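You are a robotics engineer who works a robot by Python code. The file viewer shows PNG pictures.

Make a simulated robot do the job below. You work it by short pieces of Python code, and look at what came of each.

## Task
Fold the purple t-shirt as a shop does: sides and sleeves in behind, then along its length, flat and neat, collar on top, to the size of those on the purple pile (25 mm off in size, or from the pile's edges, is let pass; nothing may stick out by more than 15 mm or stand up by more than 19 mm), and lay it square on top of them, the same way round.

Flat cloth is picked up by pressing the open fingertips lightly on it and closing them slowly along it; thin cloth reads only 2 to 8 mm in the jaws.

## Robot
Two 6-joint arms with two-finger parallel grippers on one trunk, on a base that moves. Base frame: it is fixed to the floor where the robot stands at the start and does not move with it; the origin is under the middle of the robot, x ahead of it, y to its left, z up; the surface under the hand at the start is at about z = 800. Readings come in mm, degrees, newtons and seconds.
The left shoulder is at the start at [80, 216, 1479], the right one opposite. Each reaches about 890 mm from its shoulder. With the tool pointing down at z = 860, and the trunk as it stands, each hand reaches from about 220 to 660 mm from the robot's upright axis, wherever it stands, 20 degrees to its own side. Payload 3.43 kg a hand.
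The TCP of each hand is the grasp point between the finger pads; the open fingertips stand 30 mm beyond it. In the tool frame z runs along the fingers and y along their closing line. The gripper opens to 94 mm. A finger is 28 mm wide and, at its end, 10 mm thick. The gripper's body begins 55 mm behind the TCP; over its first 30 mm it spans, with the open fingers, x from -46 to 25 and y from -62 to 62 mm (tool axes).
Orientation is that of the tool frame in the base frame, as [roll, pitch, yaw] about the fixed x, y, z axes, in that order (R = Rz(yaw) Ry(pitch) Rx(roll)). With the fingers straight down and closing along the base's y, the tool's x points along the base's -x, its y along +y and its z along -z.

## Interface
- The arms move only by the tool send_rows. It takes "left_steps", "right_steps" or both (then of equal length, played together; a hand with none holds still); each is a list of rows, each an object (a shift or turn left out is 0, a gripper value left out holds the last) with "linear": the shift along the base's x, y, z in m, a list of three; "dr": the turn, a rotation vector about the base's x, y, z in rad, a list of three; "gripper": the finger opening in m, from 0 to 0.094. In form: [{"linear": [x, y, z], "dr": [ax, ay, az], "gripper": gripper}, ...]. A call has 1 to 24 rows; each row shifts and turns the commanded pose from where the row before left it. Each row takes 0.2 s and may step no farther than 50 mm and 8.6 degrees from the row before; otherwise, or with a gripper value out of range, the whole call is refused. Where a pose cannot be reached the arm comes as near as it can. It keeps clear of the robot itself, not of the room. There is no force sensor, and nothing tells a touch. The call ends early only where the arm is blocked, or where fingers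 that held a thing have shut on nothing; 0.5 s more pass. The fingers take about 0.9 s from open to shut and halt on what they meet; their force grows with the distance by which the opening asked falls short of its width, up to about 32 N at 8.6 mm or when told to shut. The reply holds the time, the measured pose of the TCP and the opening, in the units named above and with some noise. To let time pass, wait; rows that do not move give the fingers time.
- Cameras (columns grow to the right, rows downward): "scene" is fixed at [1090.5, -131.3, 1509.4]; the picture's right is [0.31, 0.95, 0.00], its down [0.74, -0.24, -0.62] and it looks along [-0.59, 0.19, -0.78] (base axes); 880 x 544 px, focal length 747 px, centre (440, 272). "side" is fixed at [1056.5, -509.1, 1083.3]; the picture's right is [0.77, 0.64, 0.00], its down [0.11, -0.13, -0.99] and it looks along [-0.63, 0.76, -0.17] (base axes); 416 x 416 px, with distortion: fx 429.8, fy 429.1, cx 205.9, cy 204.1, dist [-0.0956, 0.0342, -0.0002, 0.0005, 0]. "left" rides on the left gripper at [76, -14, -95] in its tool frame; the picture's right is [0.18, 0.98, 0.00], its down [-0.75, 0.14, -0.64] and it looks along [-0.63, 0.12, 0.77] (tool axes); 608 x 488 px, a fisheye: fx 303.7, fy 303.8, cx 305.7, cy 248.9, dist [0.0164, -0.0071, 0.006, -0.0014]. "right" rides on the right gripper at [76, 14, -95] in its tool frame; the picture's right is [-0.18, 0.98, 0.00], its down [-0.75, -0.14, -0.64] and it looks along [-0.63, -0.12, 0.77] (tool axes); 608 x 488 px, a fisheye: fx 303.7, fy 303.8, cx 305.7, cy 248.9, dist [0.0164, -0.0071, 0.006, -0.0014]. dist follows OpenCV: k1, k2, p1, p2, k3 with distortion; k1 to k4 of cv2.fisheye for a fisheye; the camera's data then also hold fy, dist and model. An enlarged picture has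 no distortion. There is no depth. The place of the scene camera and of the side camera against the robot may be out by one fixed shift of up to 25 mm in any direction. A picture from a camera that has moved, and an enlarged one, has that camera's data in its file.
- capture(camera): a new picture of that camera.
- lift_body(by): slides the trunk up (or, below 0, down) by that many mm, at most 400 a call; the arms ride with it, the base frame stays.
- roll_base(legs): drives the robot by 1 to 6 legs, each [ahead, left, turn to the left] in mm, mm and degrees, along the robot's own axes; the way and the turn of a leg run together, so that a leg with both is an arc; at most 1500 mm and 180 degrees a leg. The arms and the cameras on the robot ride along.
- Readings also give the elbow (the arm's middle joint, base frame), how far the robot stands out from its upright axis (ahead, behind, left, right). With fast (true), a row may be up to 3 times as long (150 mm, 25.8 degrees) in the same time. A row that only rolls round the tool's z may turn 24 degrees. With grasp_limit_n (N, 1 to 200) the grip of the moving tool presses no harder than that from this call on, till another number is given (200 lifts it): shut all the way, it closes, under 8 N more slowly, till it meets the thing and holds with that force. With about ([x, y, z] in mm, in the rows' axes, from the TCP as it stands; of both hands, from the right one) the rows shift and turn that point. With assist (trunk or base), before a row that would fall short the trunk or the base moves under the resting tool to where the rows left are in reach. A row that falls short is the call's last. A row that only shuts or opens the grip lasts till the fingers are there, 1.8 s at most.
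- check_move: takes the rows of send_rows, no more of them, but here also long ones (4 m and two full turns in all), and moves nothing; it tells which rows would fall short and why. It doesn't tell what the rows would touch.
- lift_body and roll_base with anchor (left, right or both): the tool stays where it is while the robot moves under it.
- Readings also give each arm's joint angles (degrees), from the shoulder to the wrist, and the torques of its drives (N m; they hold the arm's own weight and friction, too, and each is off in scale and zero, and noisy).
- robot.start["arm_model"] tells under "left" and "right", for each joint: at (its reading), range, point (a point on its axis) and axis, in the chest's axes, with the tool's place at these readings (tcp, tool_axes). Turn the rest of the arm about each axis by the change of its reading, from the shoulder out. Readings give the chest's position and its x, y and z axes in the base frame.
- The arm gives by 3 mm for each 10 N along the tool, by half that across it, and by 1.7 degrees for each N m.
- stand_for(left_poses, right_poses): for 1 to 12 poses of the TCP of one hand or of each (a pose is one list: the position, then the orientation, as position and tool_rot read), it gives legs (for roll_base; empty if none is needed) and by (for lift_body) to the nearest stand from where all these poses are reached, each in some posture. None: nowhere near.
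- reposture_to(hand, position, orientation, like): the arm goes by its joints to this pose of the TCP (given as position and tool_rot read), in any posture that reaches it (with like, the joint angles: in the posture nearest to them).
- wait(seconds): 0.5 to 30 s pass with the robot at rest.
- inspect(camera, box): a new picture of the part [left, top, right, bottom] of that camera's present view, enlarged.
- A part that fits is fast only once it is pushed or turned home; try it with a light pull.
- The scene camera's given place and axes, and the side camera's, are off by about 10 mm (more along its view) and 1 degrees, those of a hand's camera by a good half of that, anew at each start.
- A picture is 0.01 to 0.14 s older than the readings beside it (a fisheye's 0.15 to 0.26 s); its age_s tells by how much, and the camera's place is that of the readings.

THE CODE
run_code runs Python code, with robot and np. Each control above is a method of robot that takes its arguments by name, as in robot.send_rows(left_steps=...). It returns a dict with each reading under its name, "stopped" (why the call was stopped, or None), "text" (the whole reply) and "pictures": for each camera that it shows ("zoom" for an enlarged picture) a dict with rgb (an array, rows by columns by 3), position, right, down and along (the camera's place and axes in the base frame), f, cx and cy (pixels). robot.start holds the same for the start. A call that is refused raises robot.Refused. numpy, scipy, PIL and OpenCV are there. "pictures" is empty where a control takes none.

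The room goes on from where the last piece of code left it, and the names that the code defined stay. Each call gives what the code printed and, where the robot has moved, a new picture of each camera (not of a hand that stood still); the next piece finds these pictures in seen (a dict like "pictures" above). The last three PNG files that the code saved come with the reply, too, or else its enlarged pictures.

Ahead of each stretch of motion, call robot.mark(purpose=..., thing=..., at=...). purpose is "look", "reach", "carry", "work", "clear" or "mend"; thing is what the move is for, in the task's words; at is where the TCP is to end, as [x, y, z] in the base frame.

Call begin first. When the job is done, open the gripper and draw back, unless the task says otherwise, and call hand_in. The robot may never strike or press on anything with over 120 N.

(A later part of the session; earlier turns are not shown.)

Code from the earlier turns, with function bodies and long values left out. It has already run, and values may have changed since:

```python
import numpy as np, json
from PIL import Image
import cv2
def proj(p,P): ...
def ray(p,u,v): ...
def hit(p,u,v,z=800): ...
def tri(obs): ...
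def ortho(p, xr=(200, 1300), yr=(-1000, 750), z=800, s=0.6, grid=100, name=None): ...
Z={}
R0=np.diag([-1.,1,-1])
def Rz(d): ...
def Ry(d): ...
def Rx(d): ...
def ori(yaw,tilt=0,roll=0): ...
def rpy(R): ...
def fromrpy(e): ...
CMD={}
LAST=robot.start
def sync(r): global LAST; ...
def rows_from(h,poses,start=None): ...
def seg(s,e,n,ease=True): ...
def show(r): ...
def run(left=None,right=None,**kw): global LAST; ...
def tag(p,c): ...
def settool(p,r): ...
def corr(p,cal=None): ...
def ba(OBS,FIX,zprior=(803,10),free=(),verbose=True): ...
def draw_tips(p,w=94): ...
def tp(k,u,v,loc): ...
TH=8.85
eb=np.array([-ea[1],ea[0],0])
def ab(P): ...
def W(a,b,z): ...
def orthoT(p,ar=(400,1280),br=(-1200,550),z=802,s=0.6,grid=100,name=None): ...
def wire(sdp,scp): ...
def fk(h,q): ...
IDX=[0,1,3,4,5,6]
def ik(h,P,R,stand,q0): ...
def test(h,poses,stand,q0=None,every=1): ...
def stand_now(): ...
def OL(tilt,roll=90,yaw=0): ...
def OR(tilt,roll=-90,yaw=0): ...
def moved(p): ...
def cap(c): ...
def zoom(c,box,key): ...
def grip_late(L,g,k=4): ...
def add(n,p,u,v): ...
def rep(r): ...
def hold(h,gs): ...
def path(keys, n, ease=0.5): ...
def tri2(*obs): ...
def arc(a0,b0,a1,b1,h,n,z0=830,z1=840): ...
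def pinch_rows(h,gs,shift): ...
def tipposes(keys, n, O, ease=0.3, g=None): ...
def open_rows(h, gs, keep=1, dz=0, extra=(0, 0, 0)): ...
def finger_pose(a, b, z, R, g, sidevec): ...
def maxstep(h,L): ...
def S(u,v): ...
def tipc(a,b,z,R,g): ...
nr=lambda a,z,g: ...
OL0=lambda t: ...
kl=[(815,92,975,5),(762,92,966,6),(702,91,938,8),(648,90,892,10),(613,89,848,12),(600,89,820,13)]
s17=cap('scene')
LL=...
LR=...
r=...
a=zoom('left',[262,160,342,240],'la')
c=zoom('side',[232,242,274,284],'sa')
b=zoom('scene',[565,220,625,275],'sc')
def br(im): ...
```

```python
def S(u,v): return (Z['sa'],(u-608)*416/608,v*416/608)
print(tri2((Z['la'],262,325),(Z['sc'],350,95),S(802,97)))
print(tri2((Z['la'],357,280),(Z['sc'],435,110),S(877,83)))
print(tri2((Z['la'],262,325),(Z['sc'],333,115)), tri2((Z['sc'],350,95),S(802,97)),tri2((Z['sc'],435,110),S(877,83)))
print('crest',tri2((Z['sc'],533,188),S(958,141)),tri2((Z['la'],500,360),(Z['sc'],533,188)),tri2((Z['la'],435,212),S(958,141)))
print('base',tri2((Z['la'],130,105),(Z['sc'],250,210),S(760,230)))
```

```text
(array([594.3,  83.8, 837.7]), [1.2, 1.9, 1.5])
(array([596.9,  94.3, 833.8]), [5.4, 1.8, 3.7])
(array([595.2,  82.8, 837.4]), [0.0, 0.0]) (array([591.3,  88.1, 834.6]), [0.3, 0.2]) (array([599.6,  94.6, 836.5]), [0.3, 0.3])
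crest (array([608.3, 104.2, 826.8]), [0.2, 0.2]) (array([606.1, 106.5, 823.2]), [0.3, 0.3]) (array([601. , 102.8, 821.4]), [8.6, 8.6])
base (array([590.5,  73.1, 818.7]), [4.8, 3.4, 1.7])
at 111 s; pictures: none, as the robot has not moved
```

```python
robot.mark(purpose='mend',thing='purple t-shirt',at=W(588,87,856).round().tolist())
Rl=OL0(0)
LL=[tipc(580,86,866,OL0(4),34),tipc(585,86,848,OL0(2),32),tipc(588,86,834,Rl,30),tipc(588,86,827,Rl,30)]+[tipc(588,86+0.2*i,826.5,Rl,g) for i,g in enumerate([22,14,0,0,0])]
LL+=tipposes([(588,87,826.5,0),(596,88,870,0),(628,89,925,0)],7,OL0)
r=run(LL,None); rep(r)
s19=cap('scene'); l19=cap('left')
orthoT(s19,(440,900),(-500,350),z=808,s=1.2,grid=50,name='o1.png')
c=zoom('side',[220,196,320,296],'sa'); b=zoom('scene',[550,180,800,360],'sc'); Image.fromarray(br(c['rgb'])).save('a.png'); Image.fromarray(br(b['rgb'])).save('b.png')
```

```text
left [627.9  88.8 955.8] cmd [628.  89. 955.] w 4.6 tq [-1.89, 6.14, 0.12, 9.09, -0.21, 0.02, 0.2]
right [ 677.7 -413.7  906.6] cmd [ 676.7 -414.   908.5] w 35.0 tq [-0.33, 6.14, -1.24, 6.88, 0.27, 0.3, 0.07]
stopped None t 120.4 chest [ 272.4  -86.8 1489.5]
at 121 s; pictures: scene, left, side, o1.png, a.png, b.png
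```

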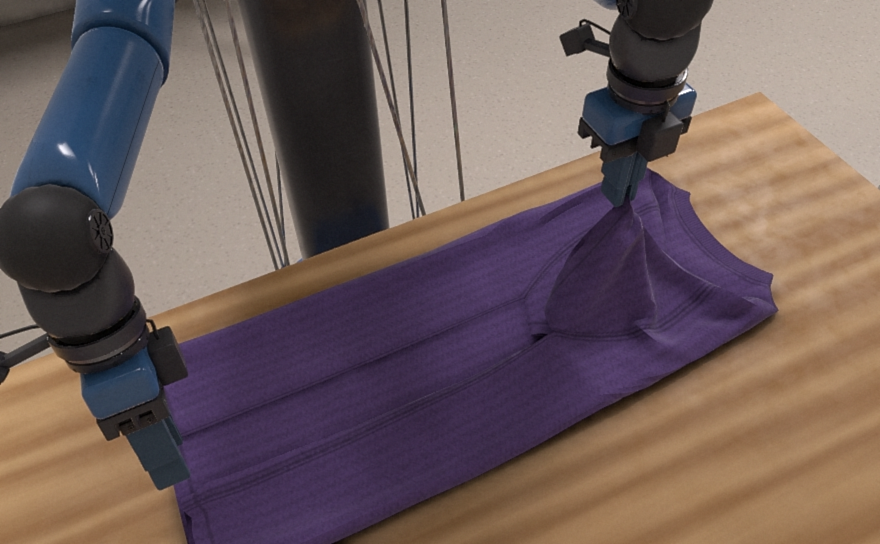

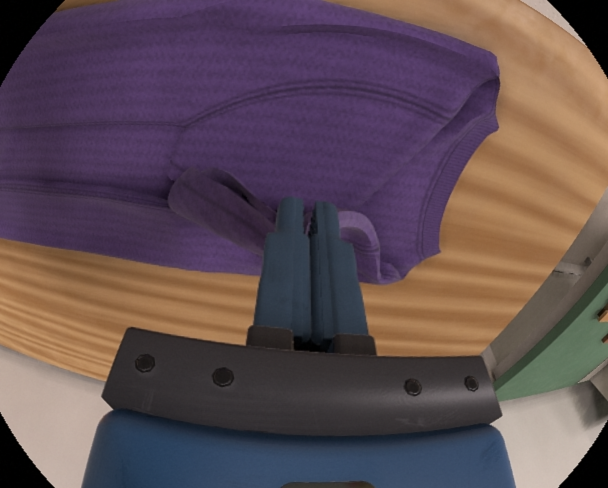

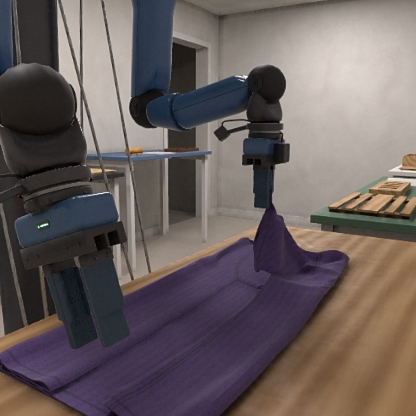

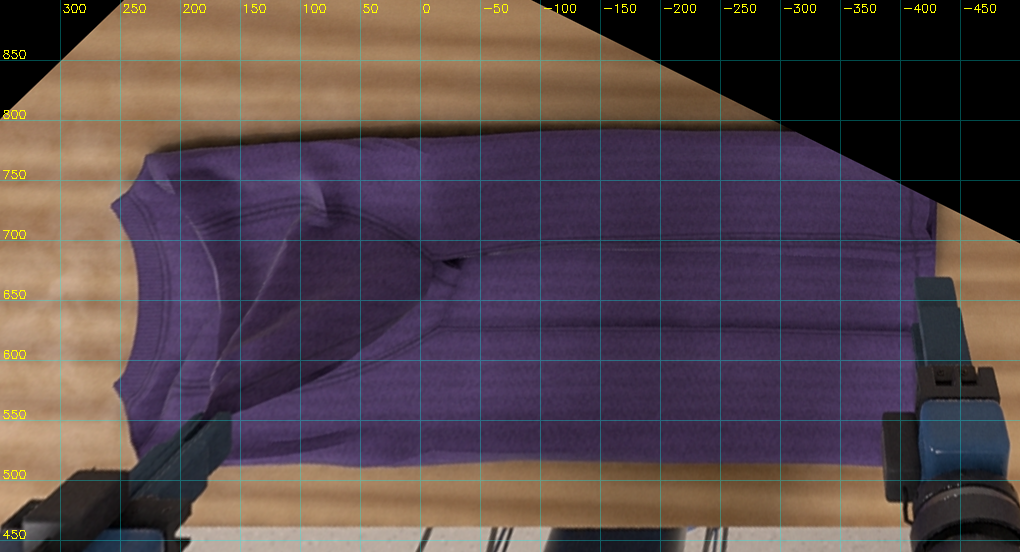

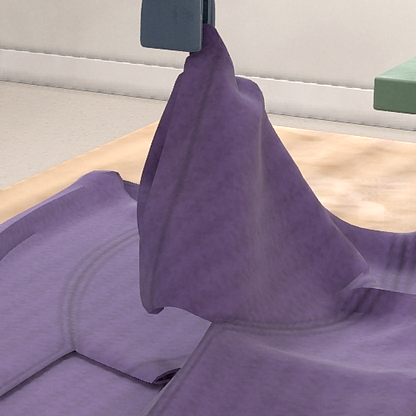

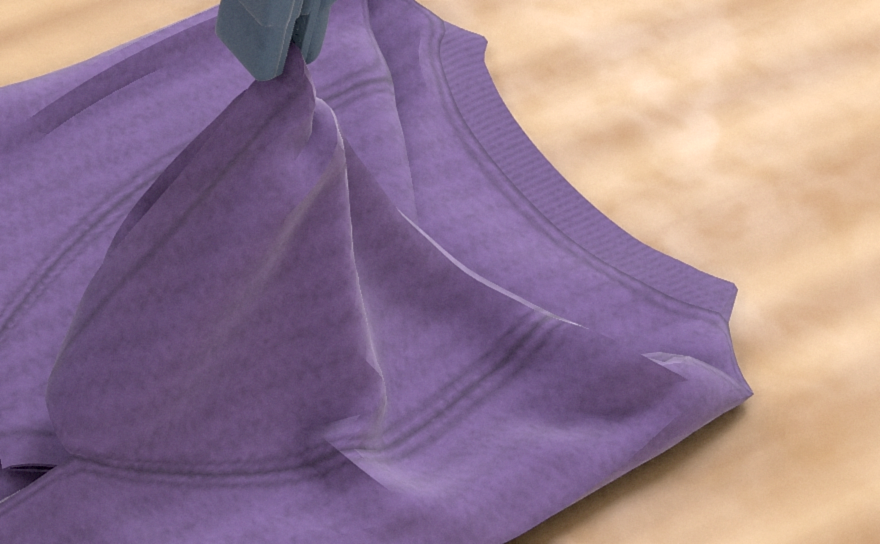

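```python
for te in (45,36,28):
    kl=[(628,89,925,0),(603,88,890,te*0.35),(580,87,855,te*0.7),(562,86,826,te)]
    LL=tipposes(kl,10,OL0)
    c=robot.check_move(left_steps=rows_from('left',LL))['text']; print(te,c,maxstep('left',LL))
    if 'every' in c: break
r=run(LL,None); rep(r)
s19=cap('scene'); l19=cap('left')
orthoT(s19,(440,900),(-500,350),z=808,s=1.2,grid=50,name='o1.png')
c=zoom('side',[205,226,305,306],'sa'); b=zoom('scene',[510,205,790,380],'sc'); Image.fromarray(br(c['rgb'])).save('a.png'); Image.fromarray(br(b['rgb'])).save('b.png')
```

```text
45 every row is in reach (np.float64(17.3), np.float64(5.5))
left [541.4  84.6 848.1] cmd [540.8  86.  847.2] w 4.6 tq [-0.84, -4.08, 0.82, 8.43, -0.47, -0.03, 0.14]
right [ 677.9 -413.4  906.7] cmd [ 676.7 -414.   908.5] w 35.0 tq [-0.46, 6.01, -1.18, 6.81, 0.25, 0.35, 0.08]
stopped None t 123.2 chest [ 272.6  -86.3 1489.5]
at 123 s; pictures: scene, left, side, o1.png, a.png, b.png
```

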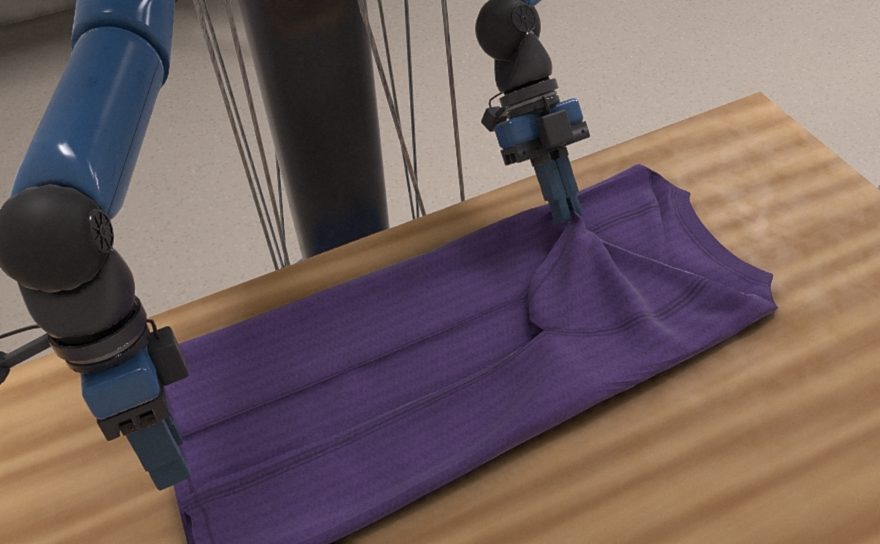

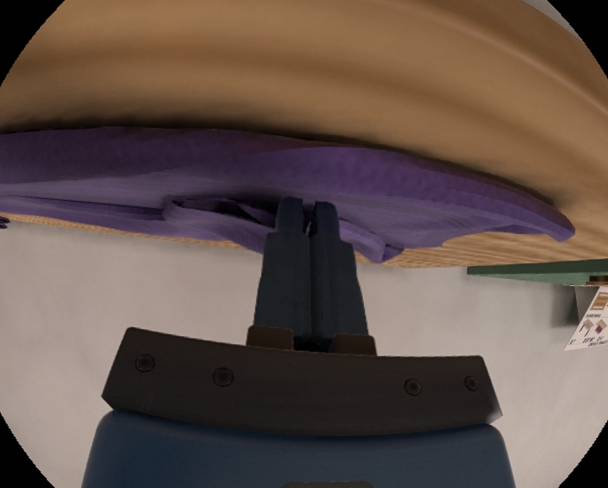

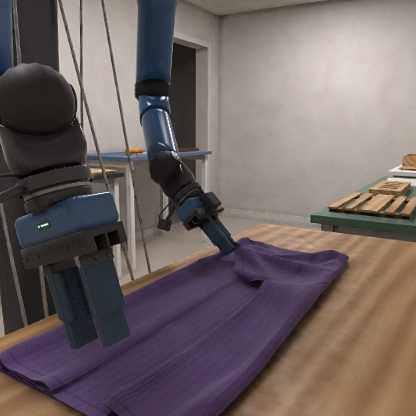

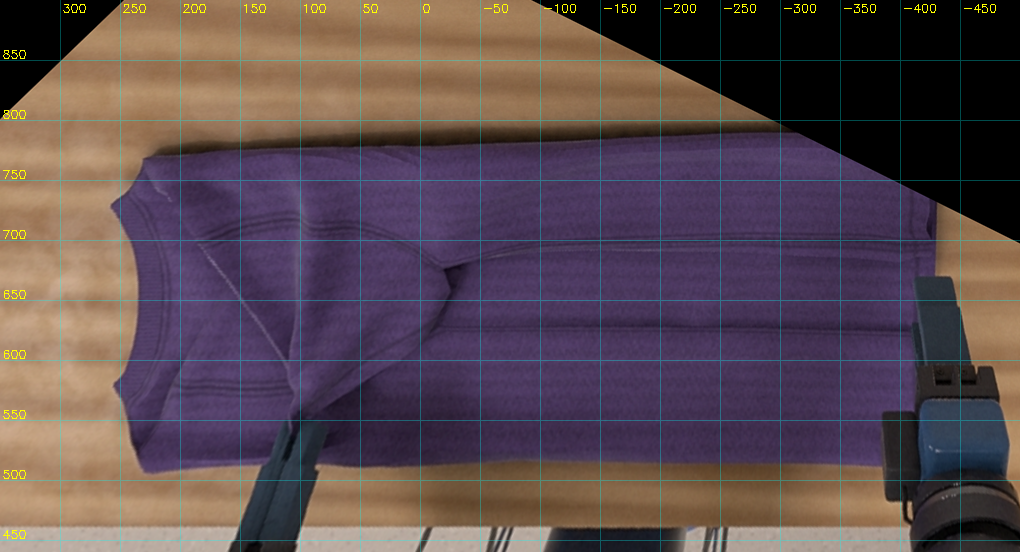

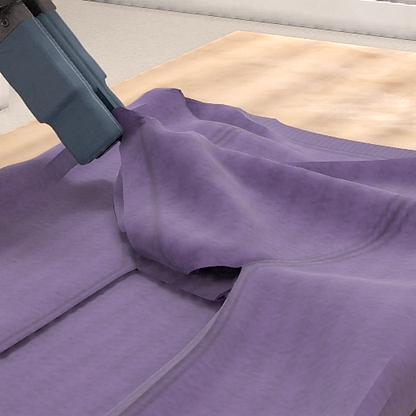

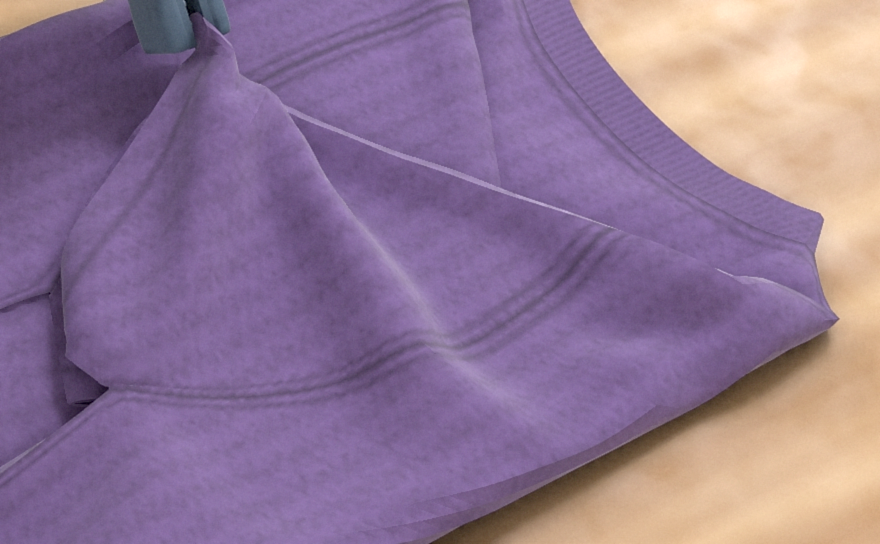

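```python
robot.mark(purpose='clear',thing='purple t-shirt',at=W(560,60,920).round().tolist())
LL=[tipc(561,86,823,OL0(45),0),tipc(560,86,823,OL0(45),16),tipc(558,86,823,OL0(45),28),tipc(552,86,830,OL0(42),34),tipc(548,84,845,OL0(35),40),tipc(550,78,865,OL0(27),44),tipc(556,66,885,OL0(19),44),tipc(562,50,900,OL0(12),44)]
c=robot.check_move(left_steps=rows_from('left',LL))['text']; print(c,maxstep('left',LL))
if 'every' in c:
    r=run(LL,None); rep(r)
    s20=cap('scene'); l20=cap('left'); r20=cap('right'); d20=cap('side')
    orthoT(s20,(440,900),(-500,350),z=808,s=1.2,grid=50,name='o1.png')
    c=zoom('side',[195,216,355,336],'sa'); b=zoom('scene',[500,150,800,380],'sc'); Image.fromarray(br(c['rgb'])).save('a.png'); Image.fromarray(br(b['rgb'])).save('b.png')
```

```text
every row is in reach (np.float64(26.6), np.float64(8.0))
left [555.8  49.2 930.6] cmd [555.8  50.  929.3] w 44.5 tq [-1.68, -0.5, 1.17, 9.27, -0.2, 0.25, 0.13]
right [ 677.3 -413.7  906.8] cmd [ 676.7 -414.   908.5] w 35.0 tq [-0.33, 6.2, -1.25, 6.76, 0.3, 0.33, 0.04]
stopped None t 125.7 chest [ 271.7  -86.8 1489.5]
at 126 s; pictures: scene, left, side, o1.png, a.png, b.png
```

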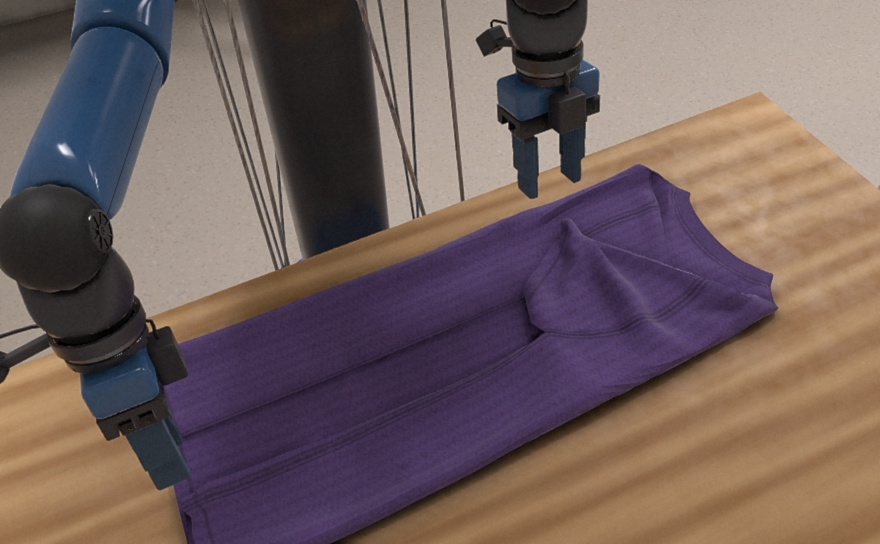

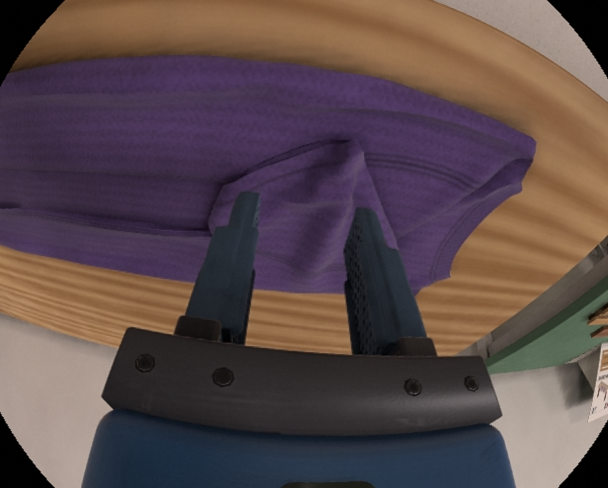

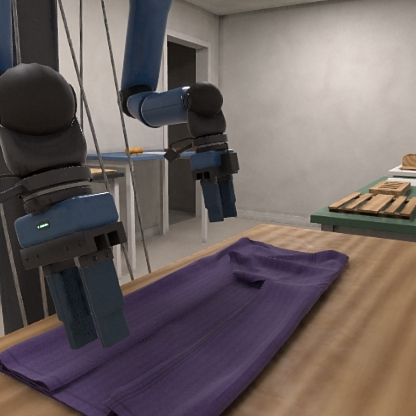

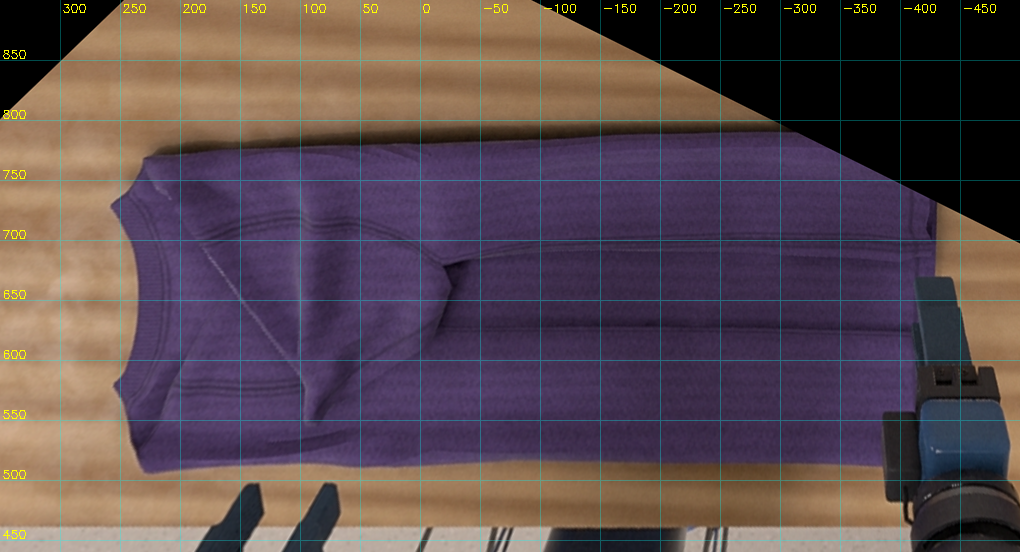

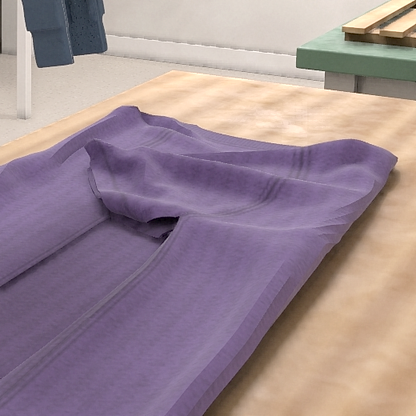

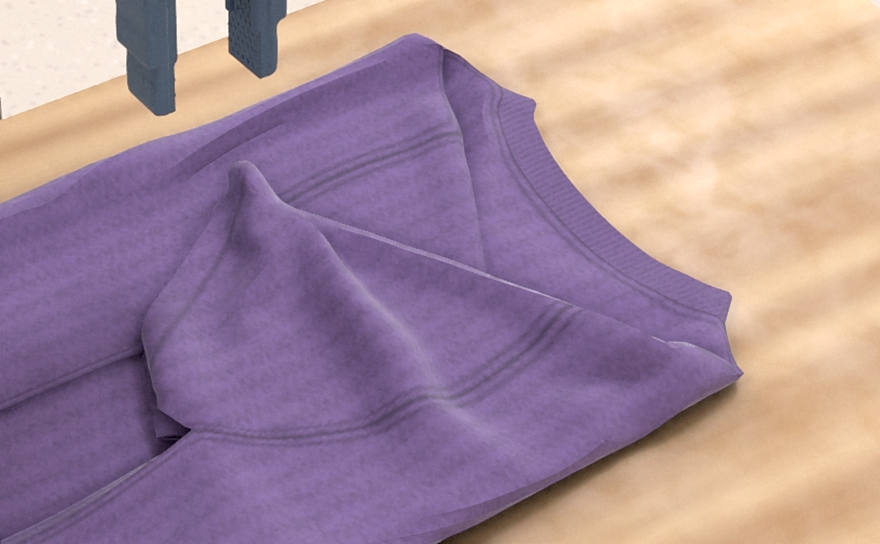

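```python
print('sleeve tip',tri2((Z['sc'],243,163),(Z['sa'],92,141)))
print('hem corners',tri2((r20,574,150),(d20,0,356)),ab(hit(corr(r20),214,144,808)).round(),ab(hit(corr(r20),574,150,808)).round(),ab(hit(corr(r20),421,130,806)).round(),ab(hit(corr(r20),318,147,808)).round())
print('collar',tri2((l20,521,188),(s20,689,192)),tri2((l20,450,277),(s20,772,273)))
def caps(h,q,stand):
    c,hd=stand; Rc=Rz(hd); tcp,R,p=fk(h,q); T=lambda x: Rc@x+c
    out=[(T(p[1]),T(p[3]),60),(T(p[3]),T(p[5]),54),(T(p[5]),T(tcp-110*R[:,2]),48),
         (T(tcp+R@[-8,-40,-80]),T(tcp+R@[-8,40,-80]),36),(T(tcp+R@[85,0,-105]),T(tcp+R@[40,0,-130]),24),(T(tcp-50*R[:,2]),T(tcp+20*R[:,2]),22)]
    return out
def segdist(a,b,c,d):
    t=np.linspace(0,1,13)[:,None]; A=a+(b-a)*t; B=c+(d-c)*t
    return np.min(np.linalg.norm(A[:,None]-B[None],axis=2))
def clear(ql,qr,stand):
    L=caps('left',ql,stand); R=caps('right',qr,stand); c=stand[0]
    aa=min(segdist(a,b,c_,d)-r-s for a,b,r in L for c_,d,s in R)
    col=min(segdist(a,b,np.r_[c[:2],700],np.r_[c[:2],c[2]-150])-r-85 for a,b,r in L[1:]+R[1:])
    tab=min([min(a[2],b[2])-r-800 for a,b,r in L[:5]+R[:5] if max(ab(a)[0],ab(b)[0])+r>456]+[999])
    return round(aa),round(col),round(tab)
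def test2(PL,PR,stand,ql=None,qr=None,every=1,quiet=False):
    ql=np.array(ql if ql is not None else LAST['left_joint angles'],float); qr=np.array(qr if qr is not None else LAST['right_joint angles'],float); out=[]
    for i,(l,r_) in enumerate(zip(PL,PR)):
        ql,e1,_,_=ik('left',l[0],l[1],stand,ql); qr,e2,_,_=ik('right',r_[0],r_[1],stand,qr); cl=clear(ql,qr,stand); out.append((round(max(e1,e2),1),)+cl)
        if not quiet and (i%every==0 or i==len(PL)-1): print(ab(l[0]).round(),ab(r_[0]).round(),'err %.1f %.1f'%(e1,e2),ql[IDX].round(),qr[IDX].round(),'clear',cl)
    return out,ql,qr
def OH(fwd=0,side=0,yaw=0):
    # closing along b; fwd: points away from the robot, side: points toward -b
    return Rz(TH+yaw)@Rx(-side)@Ry(-fwd)@R0
print(OH(0,30)[:,2]@eb)
for hd in (0,15,30):
  for sa,sb,cz in [(200,-480,1489),(200,-540,1489),(230,-520,1489),(230,-580,1420),(170,-560,1420)]:
    st=(W(sa,sb,cz),TH+hd)
    PL=[tipc(552,-400,801,OH(),0),tipc(552,-380,900,OH(),0),tipc(552,-340,1000,OH(5,15),0),tipc(552,-250,930,OH(5,25),0),tipc(552,-160,830,OH(0,30),0)]
    PR=[tipc(752,-400,801,OH(),0),tipc(752,-380,900,OH(),0),tipc(752,-340,1000,OH(5,15),0),tipc(752,-250,930,OH(5,10),0),tipc(752,-160,830,OH(0,5),0)]
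    o,_,_=test2(PL,PR,st,[0,0,0,110,0,-100,0],[-30,30,0,80,0,-100,30],quiet=True); print(hd,sa,sb,cz,o)
```

```text
sleeve tip (array([560.7,  82.1, 826.5]), [0.2, 0.2])
hem corners (array([ 521.4, -421.7,  813.4]), [3.8, 3.8]) [ 785. -424.  808.] [ 517. -423.  808.] [ 624. -426.  806.] [ 695. -415.  808.]
collar (array([573.4, 261.9, 800. ]), [0.4, 0.4]) (array([725.9, 261.8, 803.7]), [0.5, 0.5])
-0.4999999999999999
0 200 -480 1489 [(27.3, 23, 90, 75), (0.0, 16, 91, 174), (0.0, 30, 82, 260), (41.9, 22, 63, 177), (125.5, 60, 131, 69)]
0 200 -540 1489 [(48.7, 12, 90, 75), (12.0, 34, 88, 174), (16.6, 34, 71, 260), (72.3, 20, 80, 177), (158.4, 87, 131, 69)]
0 230 -520 1489 [(26.1, 25, 91, 75), (0.0, 28, 91, 174), (0.0, 42, 68, 260), (48.9, 23, 52, 177), (134.2, 72, 125, 69)]
0 230 -580 1420 [(17.6, 31, 87, 75), (0.0, 33, 82, 174), (30.9, 54, 50, 210), (60.4, 25, 68, 167), (140.5, 79, 128, 69)]
0 170 -560 1420 [(39.7, 15, 90, 75), (11.9, 30, 91, 174), (28.7, 41, 83, 202), (75.4, 18, 109, 171), (154.7, 79, 146, 69)]
15 200 -480 1489 [(0.0, 31, 79, 75), (0.0, 7, 82, 174), (0.0, 32, 91, 260), (5.0, 43, 94, 177), (87.8, 44, 153, 69)]
15 200 -540 1489 [(11.9, 35, 88, 75), (0.0, 25, 90, 174), (0.0, 42, 93, 260), (35.2, 28, 108, 177), (120.3, 65, 177, 69)]
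15 230 -520 1489 [(0.0, 40, 84, 75), (0.0, 23, 87, 174), (0.0, 44, 89, 260), (12.9, 39, 88, 177), (97.3, 54, 159, 69)]
15 230 -580 1420 [(0.0, 37, 91, 75), (0.0, 33, 92, 174), (29.7, 57, 87, 202), (24.2, 37, 107, 170), (103.1, 59, 176, 69)]
15 170 -560 1420 [(1.4, 42, 92, 75), (0.0, 20, 96, 174), (24.3, 53, 106, 205), (37.2, 26, 138, 176), (115.3, 58, 194, 69)]
30 200 -480 1489 [(0.0, 13, 60, 75), (0.0, 2, 65, 174), (0.0, 20, 85, 260), (0.0, 46, 106, 177), (49.0, 38, 173, 69)]
30 200 -540 1489 [(0.0, 32, 74, 75), (0.0, 20, 78, 174), (0.0, 41, 95, 260), (0.0, 46, 125, 177), (80.6, 47, 216, 69)]
30 230 -520 1489 [(0.0, 28, 67, 75), (0.0, 20, 73, 174), (0.0, 35, 89, 260), (0.0, 46, 107, 177), (58.8, 43, 180, 69)]
30 230 -580 1420 [(0.0, 32, 82, 75), (0.0, 35, 85, 174), (27.0, 41, 98, 205), (5.3, 47, 131, 175), (63.5, 45, 204, 69)]
30 170 -560 1420 [(0.0, 19, 82, 75), (0.0, 18, 87, 174), (16.9, 32, 111, 218), (0.0, 46, 150, 177), (74.3, 41, 226, 69)]
at 126 s; pictures: none, as the robot has not moved
```

```python
def foldposes(top=-400):
    kl=[(552,-395,801,0,0),(552,-395,900,0,8),(552,top-5,1000,5,20),(552,top,1080,12,35),(552,top+60,1035,8,35),(552,top+150,945,3,35),(552,top+225,865,0,35),(552,top+275,822,0,35)]
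    kr=[(752,-395,801,0,0),(752,-395,900,0,0),(752,top-5,1000,8,0),(752,top,1080,18,0),(752,top+60,1035,15,0),(752,top+150,945,15,0),(752,top+225,865,20,0),(752,top+275,822,25,0)]
    return [tipc(a,b,z,OH(f,s),0) for a,b,z,f,s in kl],[tipc(a,b,z,OH(f,s),0) for a,b,z,f,s in kr]
PL,PR=foldposes()
for hd in (20,30,40):
  for sa,sb,cz in [(230,-520,1489),(250,-520,1489),(250,-560,1489),(250,-540,1440),(250,-480,1489)]:
    o,_,_=test2(PL,PR,(W(sa,sb,cz),TH+hd),[0,0,0,110,0,-100,0],[-30,30,0,80,0,-100,30],quiet=True); o=np.array(o); print(hd,sa,sb,cz,'err',o[:,0],'aa',o[:,1],'col',o[:,2].min())
```

```text
20 230 -520 1489 err [ 0.   0.   0.   0.   0.   0.  29.7 79.3] aa [36. 43. 39. 38. 35. 26. 18. 45.] col 80.0
20 250 -520 1489 err [ 0.   0.   0.   0.   0.   0.  23.2 73.2] aa [36. 45. 39. 38. 35. 26. 17. 42.] col 79.0
20 250 -560 1489 err [ 0.   0.   0.   0.   4.1  0.  47.2 98.2] aa [43. 45. 39. 38. 36. 26. 28. 63.] col 86.0
20 250 -540 1440 err [ 0.   0.   0.9 15.2 19.1 19.2 13.8 61.3] aa [32. 45. 39. 41. 38. 26. 15. 35.] col 84.0
20 250 -480 1489 err [ 0.   0.   0.   0.   0.   0.   0.2 49.1] aa [25. 37. 36. 38. 35. 26. 14. 25.] col 70.0
30 230 -520 1489 err [ 0.   0.   0.   0.   0.   0.   4.1 53.5] aa [29. 42. 39. 38. 35. 26. 14. 28.] col 69.0
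30 250 -520 1489 err [ 0.  0.  0.  0.  0.  0.  0. 48.] aa [31. 45. 39. 38. 35. 26. 14. 26.] col 67.0
30 250 -560 1489 err [ 0.   0.   0.   0.   0.   0.  21.7 72.6] aa [41. 45. 39. 38. 35. 26. 18. 43.] col 78.0
30 250 -540 1440 err [ 0.   0.   3.9 23.3 15.4 11.5  0.  35.8] aa [29. 45. 38. 43. 37. 26. 14. 21.] col 74.0
30 250 -480 1489 err [ 0.   0.   0.   0.   0.   0.   0.  24.4] aa [19. 35. 32. 37. 35. 26. 14. 14.] col 56.0
40 230 -520 1489 err [ 0.   0.   0.   0.3  0.   0.   0.  27.8] aa [22. 38. 35. 38. 35. 26. 14. 16.] col 55.0
40 250 -520 1489 err [ 0.   0.   0.   2.9  0.   0.   0.  22.7] aa [25. 42. 38. 38. 35. 26. 14. 14.] col 54.0
40 250 -560 1489 err [ 0.   0.   0.   2.4  0.   0.   0.  46.6] aa [36. 45. 39. 38. 35. 26. 14. 24.] col 65.0
40 250 -540 1440 err [ 0.   0.   9.3 28.1 12.3  3.8  0.  10. ] aa [25. 45. 33. 41. 37. 26. 14. 12.] col 60.0
40 250 -480 1489 err [0. 0. 0. 2. 0. 0. 0. 0.] aa [12. 30. 26. 33. 35. 26. 14. 11.] col 40.0
at 126 s; pictures: none, as the robot has not moved
```

```python
def base_ab():
    x,y,h=LAST['robot x, y, heading']; p=ab([x,y,0]); return p[0],p[1],h-TH
def leg_to(a,b,hd):
    x,y,h=LAST['robot x, y, heading']; d=W(a,b,0)-[x,y,0]; dt=TH+hd-h
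    k=1 if abs(dt)<1e-3 else np.radians(dt/2)/np.sin(np.radians(dt/2))
    l=Rz(-h-dt/2)@d*k; return [round(float(l[0]),1),round(float(l[1]),1),round(float(dt),2)]
def before_roll(pose,a,b,hd,dz=0):
    # the pose to take now so that it becomes `pose` once the base stands at (a,b,hd)
    x,y,h=LAST['robot x, y, heading']; D=Rz(h-TH-hd)
    return (D@(pose[0]-W(a,b,0))+[x,y,-dz],D@pose[1],pose[2])
SA=(230,-520,20); print(base_ab(),leg_to(*SA))
tl=before_roll(tipc(556,-395,875,OH(),44),*SA); tr=before_roll(tipc(752,-395,875,OH(),44),*SA)
LL=seg(CMD['left'],tl,15); LR=seg(CMD['right'],tr,15,ease=False); print(maxstep('left',LL),maxstep('right',LR))
test2(LL,LR,stand_now(),every=5)
c=robot.check_move(left_steps=rows_from('left',LL),right_steps=rows_from('right',LR))['text']; print(c)
if 'every' in c:
    robot.mark(purpose='reach',thing='purple t-shirt',at=W(556,-395,831).round().tolist())
    r=run(LL,LR); rep(r)
    if not r['stopped']:
        r=robot.roll_base(legs=[leg_to(*SA)]); sync(r); rep(r); print(base_ab(),r['left_tool_rot'],r['right_tool_rot'])
        s21=cap('scene'); l21=cap('left'); r21=cap('right')
        Image.fromarray(np.hstack([orthoT(l21,(480,830),(-480,-280),z=807,s=2.4,grid=25),orthoT(r21,(480,830),(-480,-280),z=807,s=2.4,grid=25)])).save('a.png')
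```

```text
(np.float64(273.61462939998233), np.float64(-86.72764598621546), -0.049999999999998934) [-118.6, -421.3, 20.05]
(np.float64(12.4), np.float64(1.9)) (np.float64(19.7), np.float64(7.4))
[558.  45. 928.] [ 685. -396.  908.] err 0.0 0.0 [-27. -27. 120.  -5. -82.  26.] [  18.  -11.  103.    4.  -76. -101.] clear (274, 73, 137)
[581.   1. 920.] [ 729. -308.  907.] err 0.0 0.0 [-32. -19. 113.  -4. -88.  24.] [ -2.  -3.  96.  -5. -82. -44.] clear (186, 86, 142)
[608. -52. 910.] [ 772. -219.  906.] err 0.0 0.0 [-36.  -8. 103.  -1. -92.  20.] [-13.  10.  82.  -4. -88.   4.] clear (80, 82, 147)
[623. -81. 905.] [ 807. -148.  905.] err 0.0 0.0 [-38.  -2.  96.   0. -94.  18.] [-19.  21.  65.   0. -87.  39.] clear (18, 81, 149)
every row is in reach
left [622.9 -81.1 906.1] cmd [622.7 -81.1 905. ] w 44.5 tq [-0.81, 10.01, 0.6, 9.97, -0.03, 0.05, 0.18]
right [ 807.  -148.2  904.5] cmd [ 806.8 -148.3  905. ] w 43.7 tq [0.02, 15.41, -1.22, 6.65, 0.2, 0.01, 0.04]
stopped None t 129.2 chest [ 272.2  -86.7 1489.5]
left [ 556.5 -390.1  906.1] cmd [ 556.5 -390.1  906.1] w 44.5 tq [-1.26, 10.11, 0.72, 9.77, -0.06, -0.01, 0.08]
right [ 752.2 -390.7  903.8] cmd [ 752.2 -390.7  903.8] w 43.7 tq [-0.3, 16.1, -1.24, 6.11, 0.08, -0.12, 0.09]
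stopped None t 132.6 chest [ 228.4 -512.5 1489.5]
(np.float64(224.03325114532396), np.float64(-516.3140830746884), 19.75) [179.9, 0.1, -171.7] [-178.7, -0.1, -171.5]
at 133 s; pictures: scene, right, left, side, a.png
```

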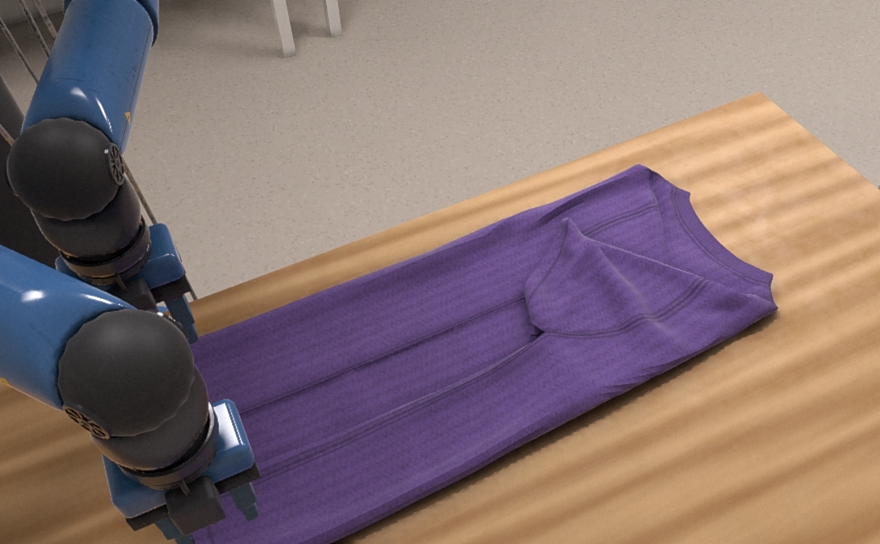

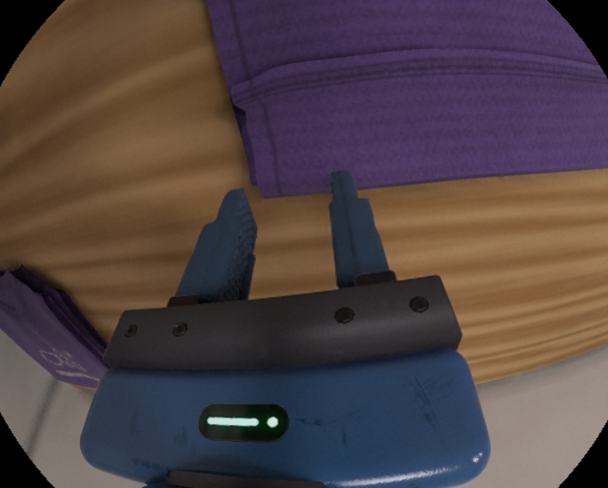

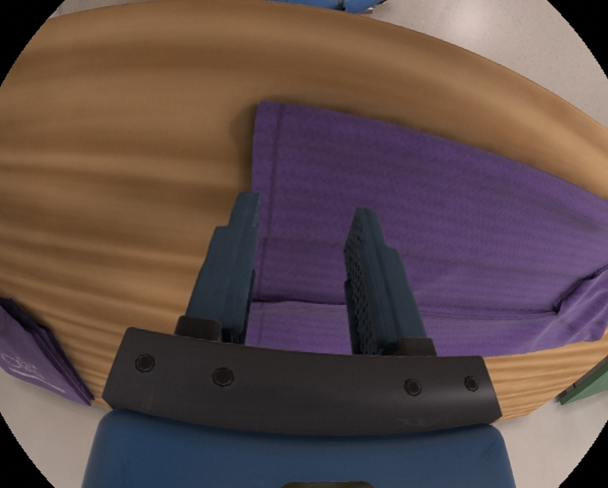

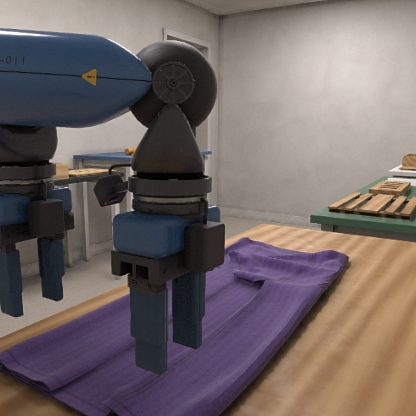

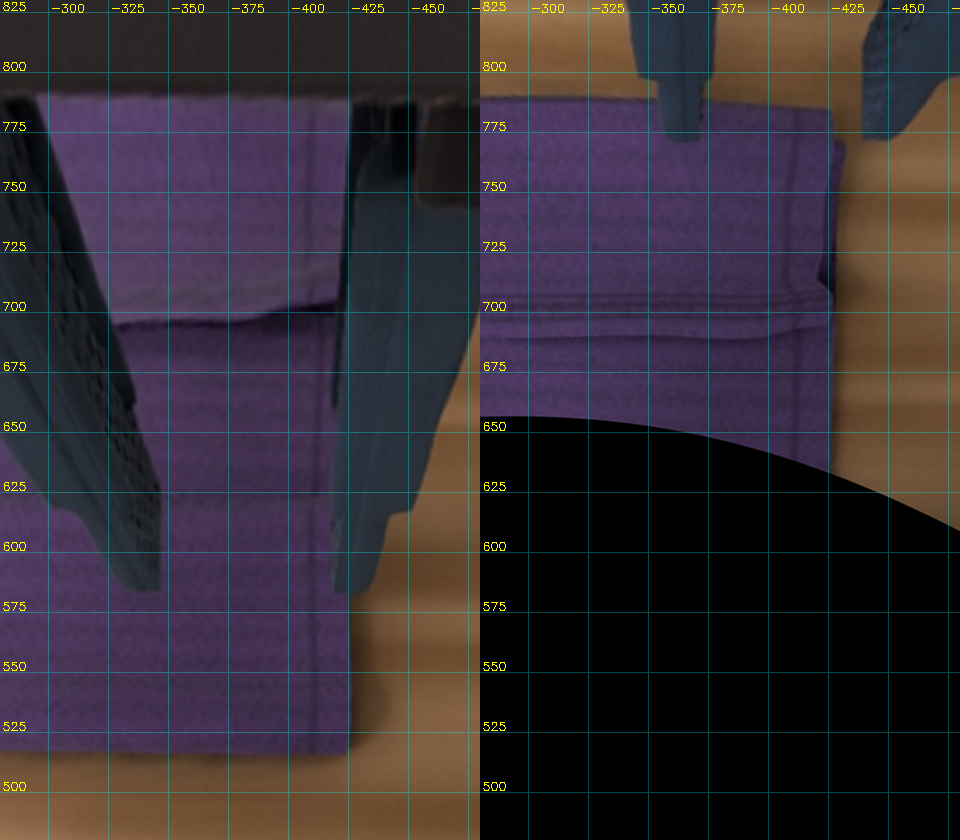

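```python
r=run(seg(CMD['left'],(W(554,-392,832.5),OH(),None),7),seg(CMD['right'],(W(752,-390,832.5),OH(),None),7)); rep(r); print(r['left_tool_rot'],r['right_tool_rot'])
```

```text
left [ 553.3 -393.4  835.5] cmd [ 554.  -392.   832.5] w 44.5 tq [-2.79, 8.26, 0.75, 6.09, 0.16, 0.03, 0.21]
right [ 751.8 -391.4  835.2] cmd [ 752.  -390.   832.5] w 43.7 tq [-0.77, 13.73, -1.22, 4.59, 0.3, -0.03, 0.1]
stopped None t 134.4 chest [ 225.9 -514.8 1489.7]
[179.9, 0.2, -171.2] [-179.9, 0.1, -171.0]
at 134 s; pictures: scene, right, left, side
```

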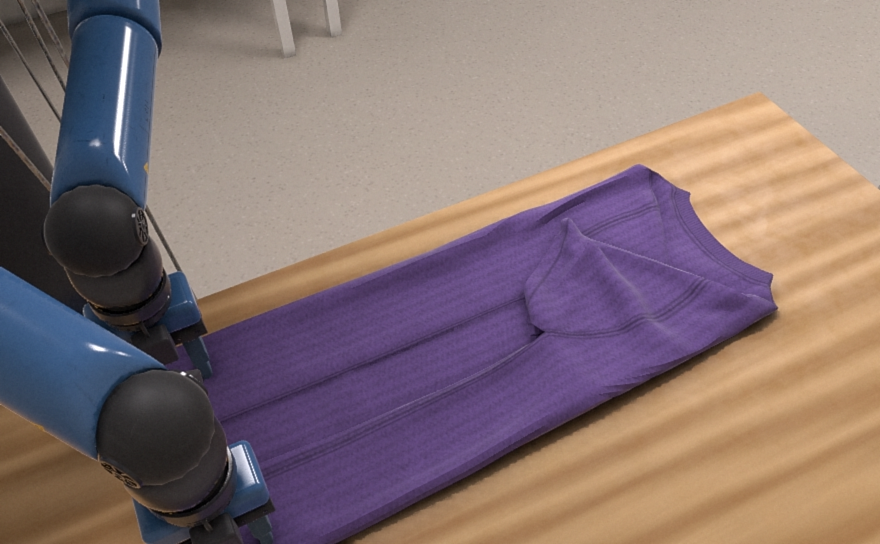

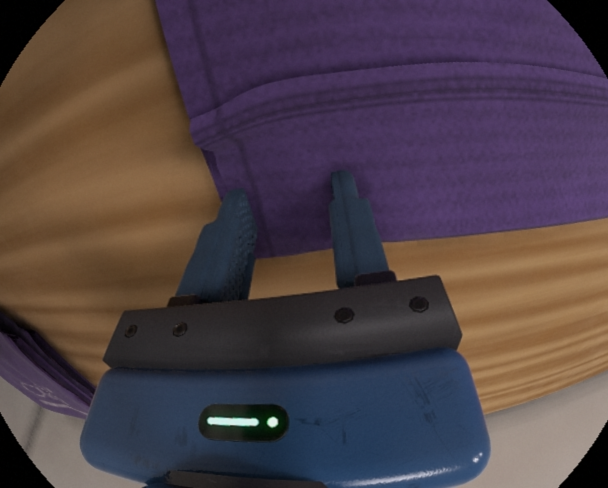

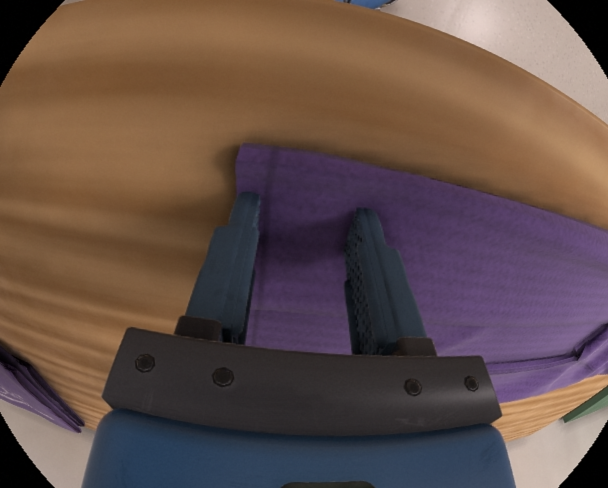

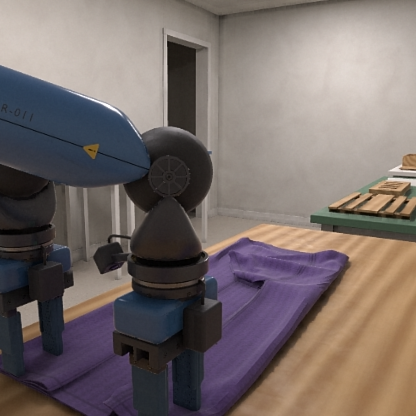

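```python
gs=[38,32,26,20,14,0,0]
r=run(hold('left',gs),hold('right',gs)); rep(r)
s22=cap('scene'); l22=cap('left'); r22=cap('right')
a=zoom('right',[190,60,400,270],'t'); b=zoom('left',[200,110,400,310],'t')
Image.fromarray(np.hstack([br(b['rgb']),br(a['rgb'])])).save('a.png')
orthoT(s22,(440,900),(-500,350),z=803,s=1.2,grid=50,name='o1.png')
```

```text
left [ 554.3 -394.3  836. ] cmd [ 554.  -392.   832.5] w 7.6 tq [-1.68, 7.29, 0.76, 5.69, -0.06, -0.03, 0.06]
right [ 751.9 -391.2  835. ] cmd [ 752.  -390.   832.5] w 6.8 tq [-0.73, 13.54, -1.22, 4.16, 0.33, -0.22, 0.07]
stopped None t 141.7 chest [ 226.8 -514.9 1489.5]
at 142 s; pictures: scene, right, left, side, a.png, o1.png
```

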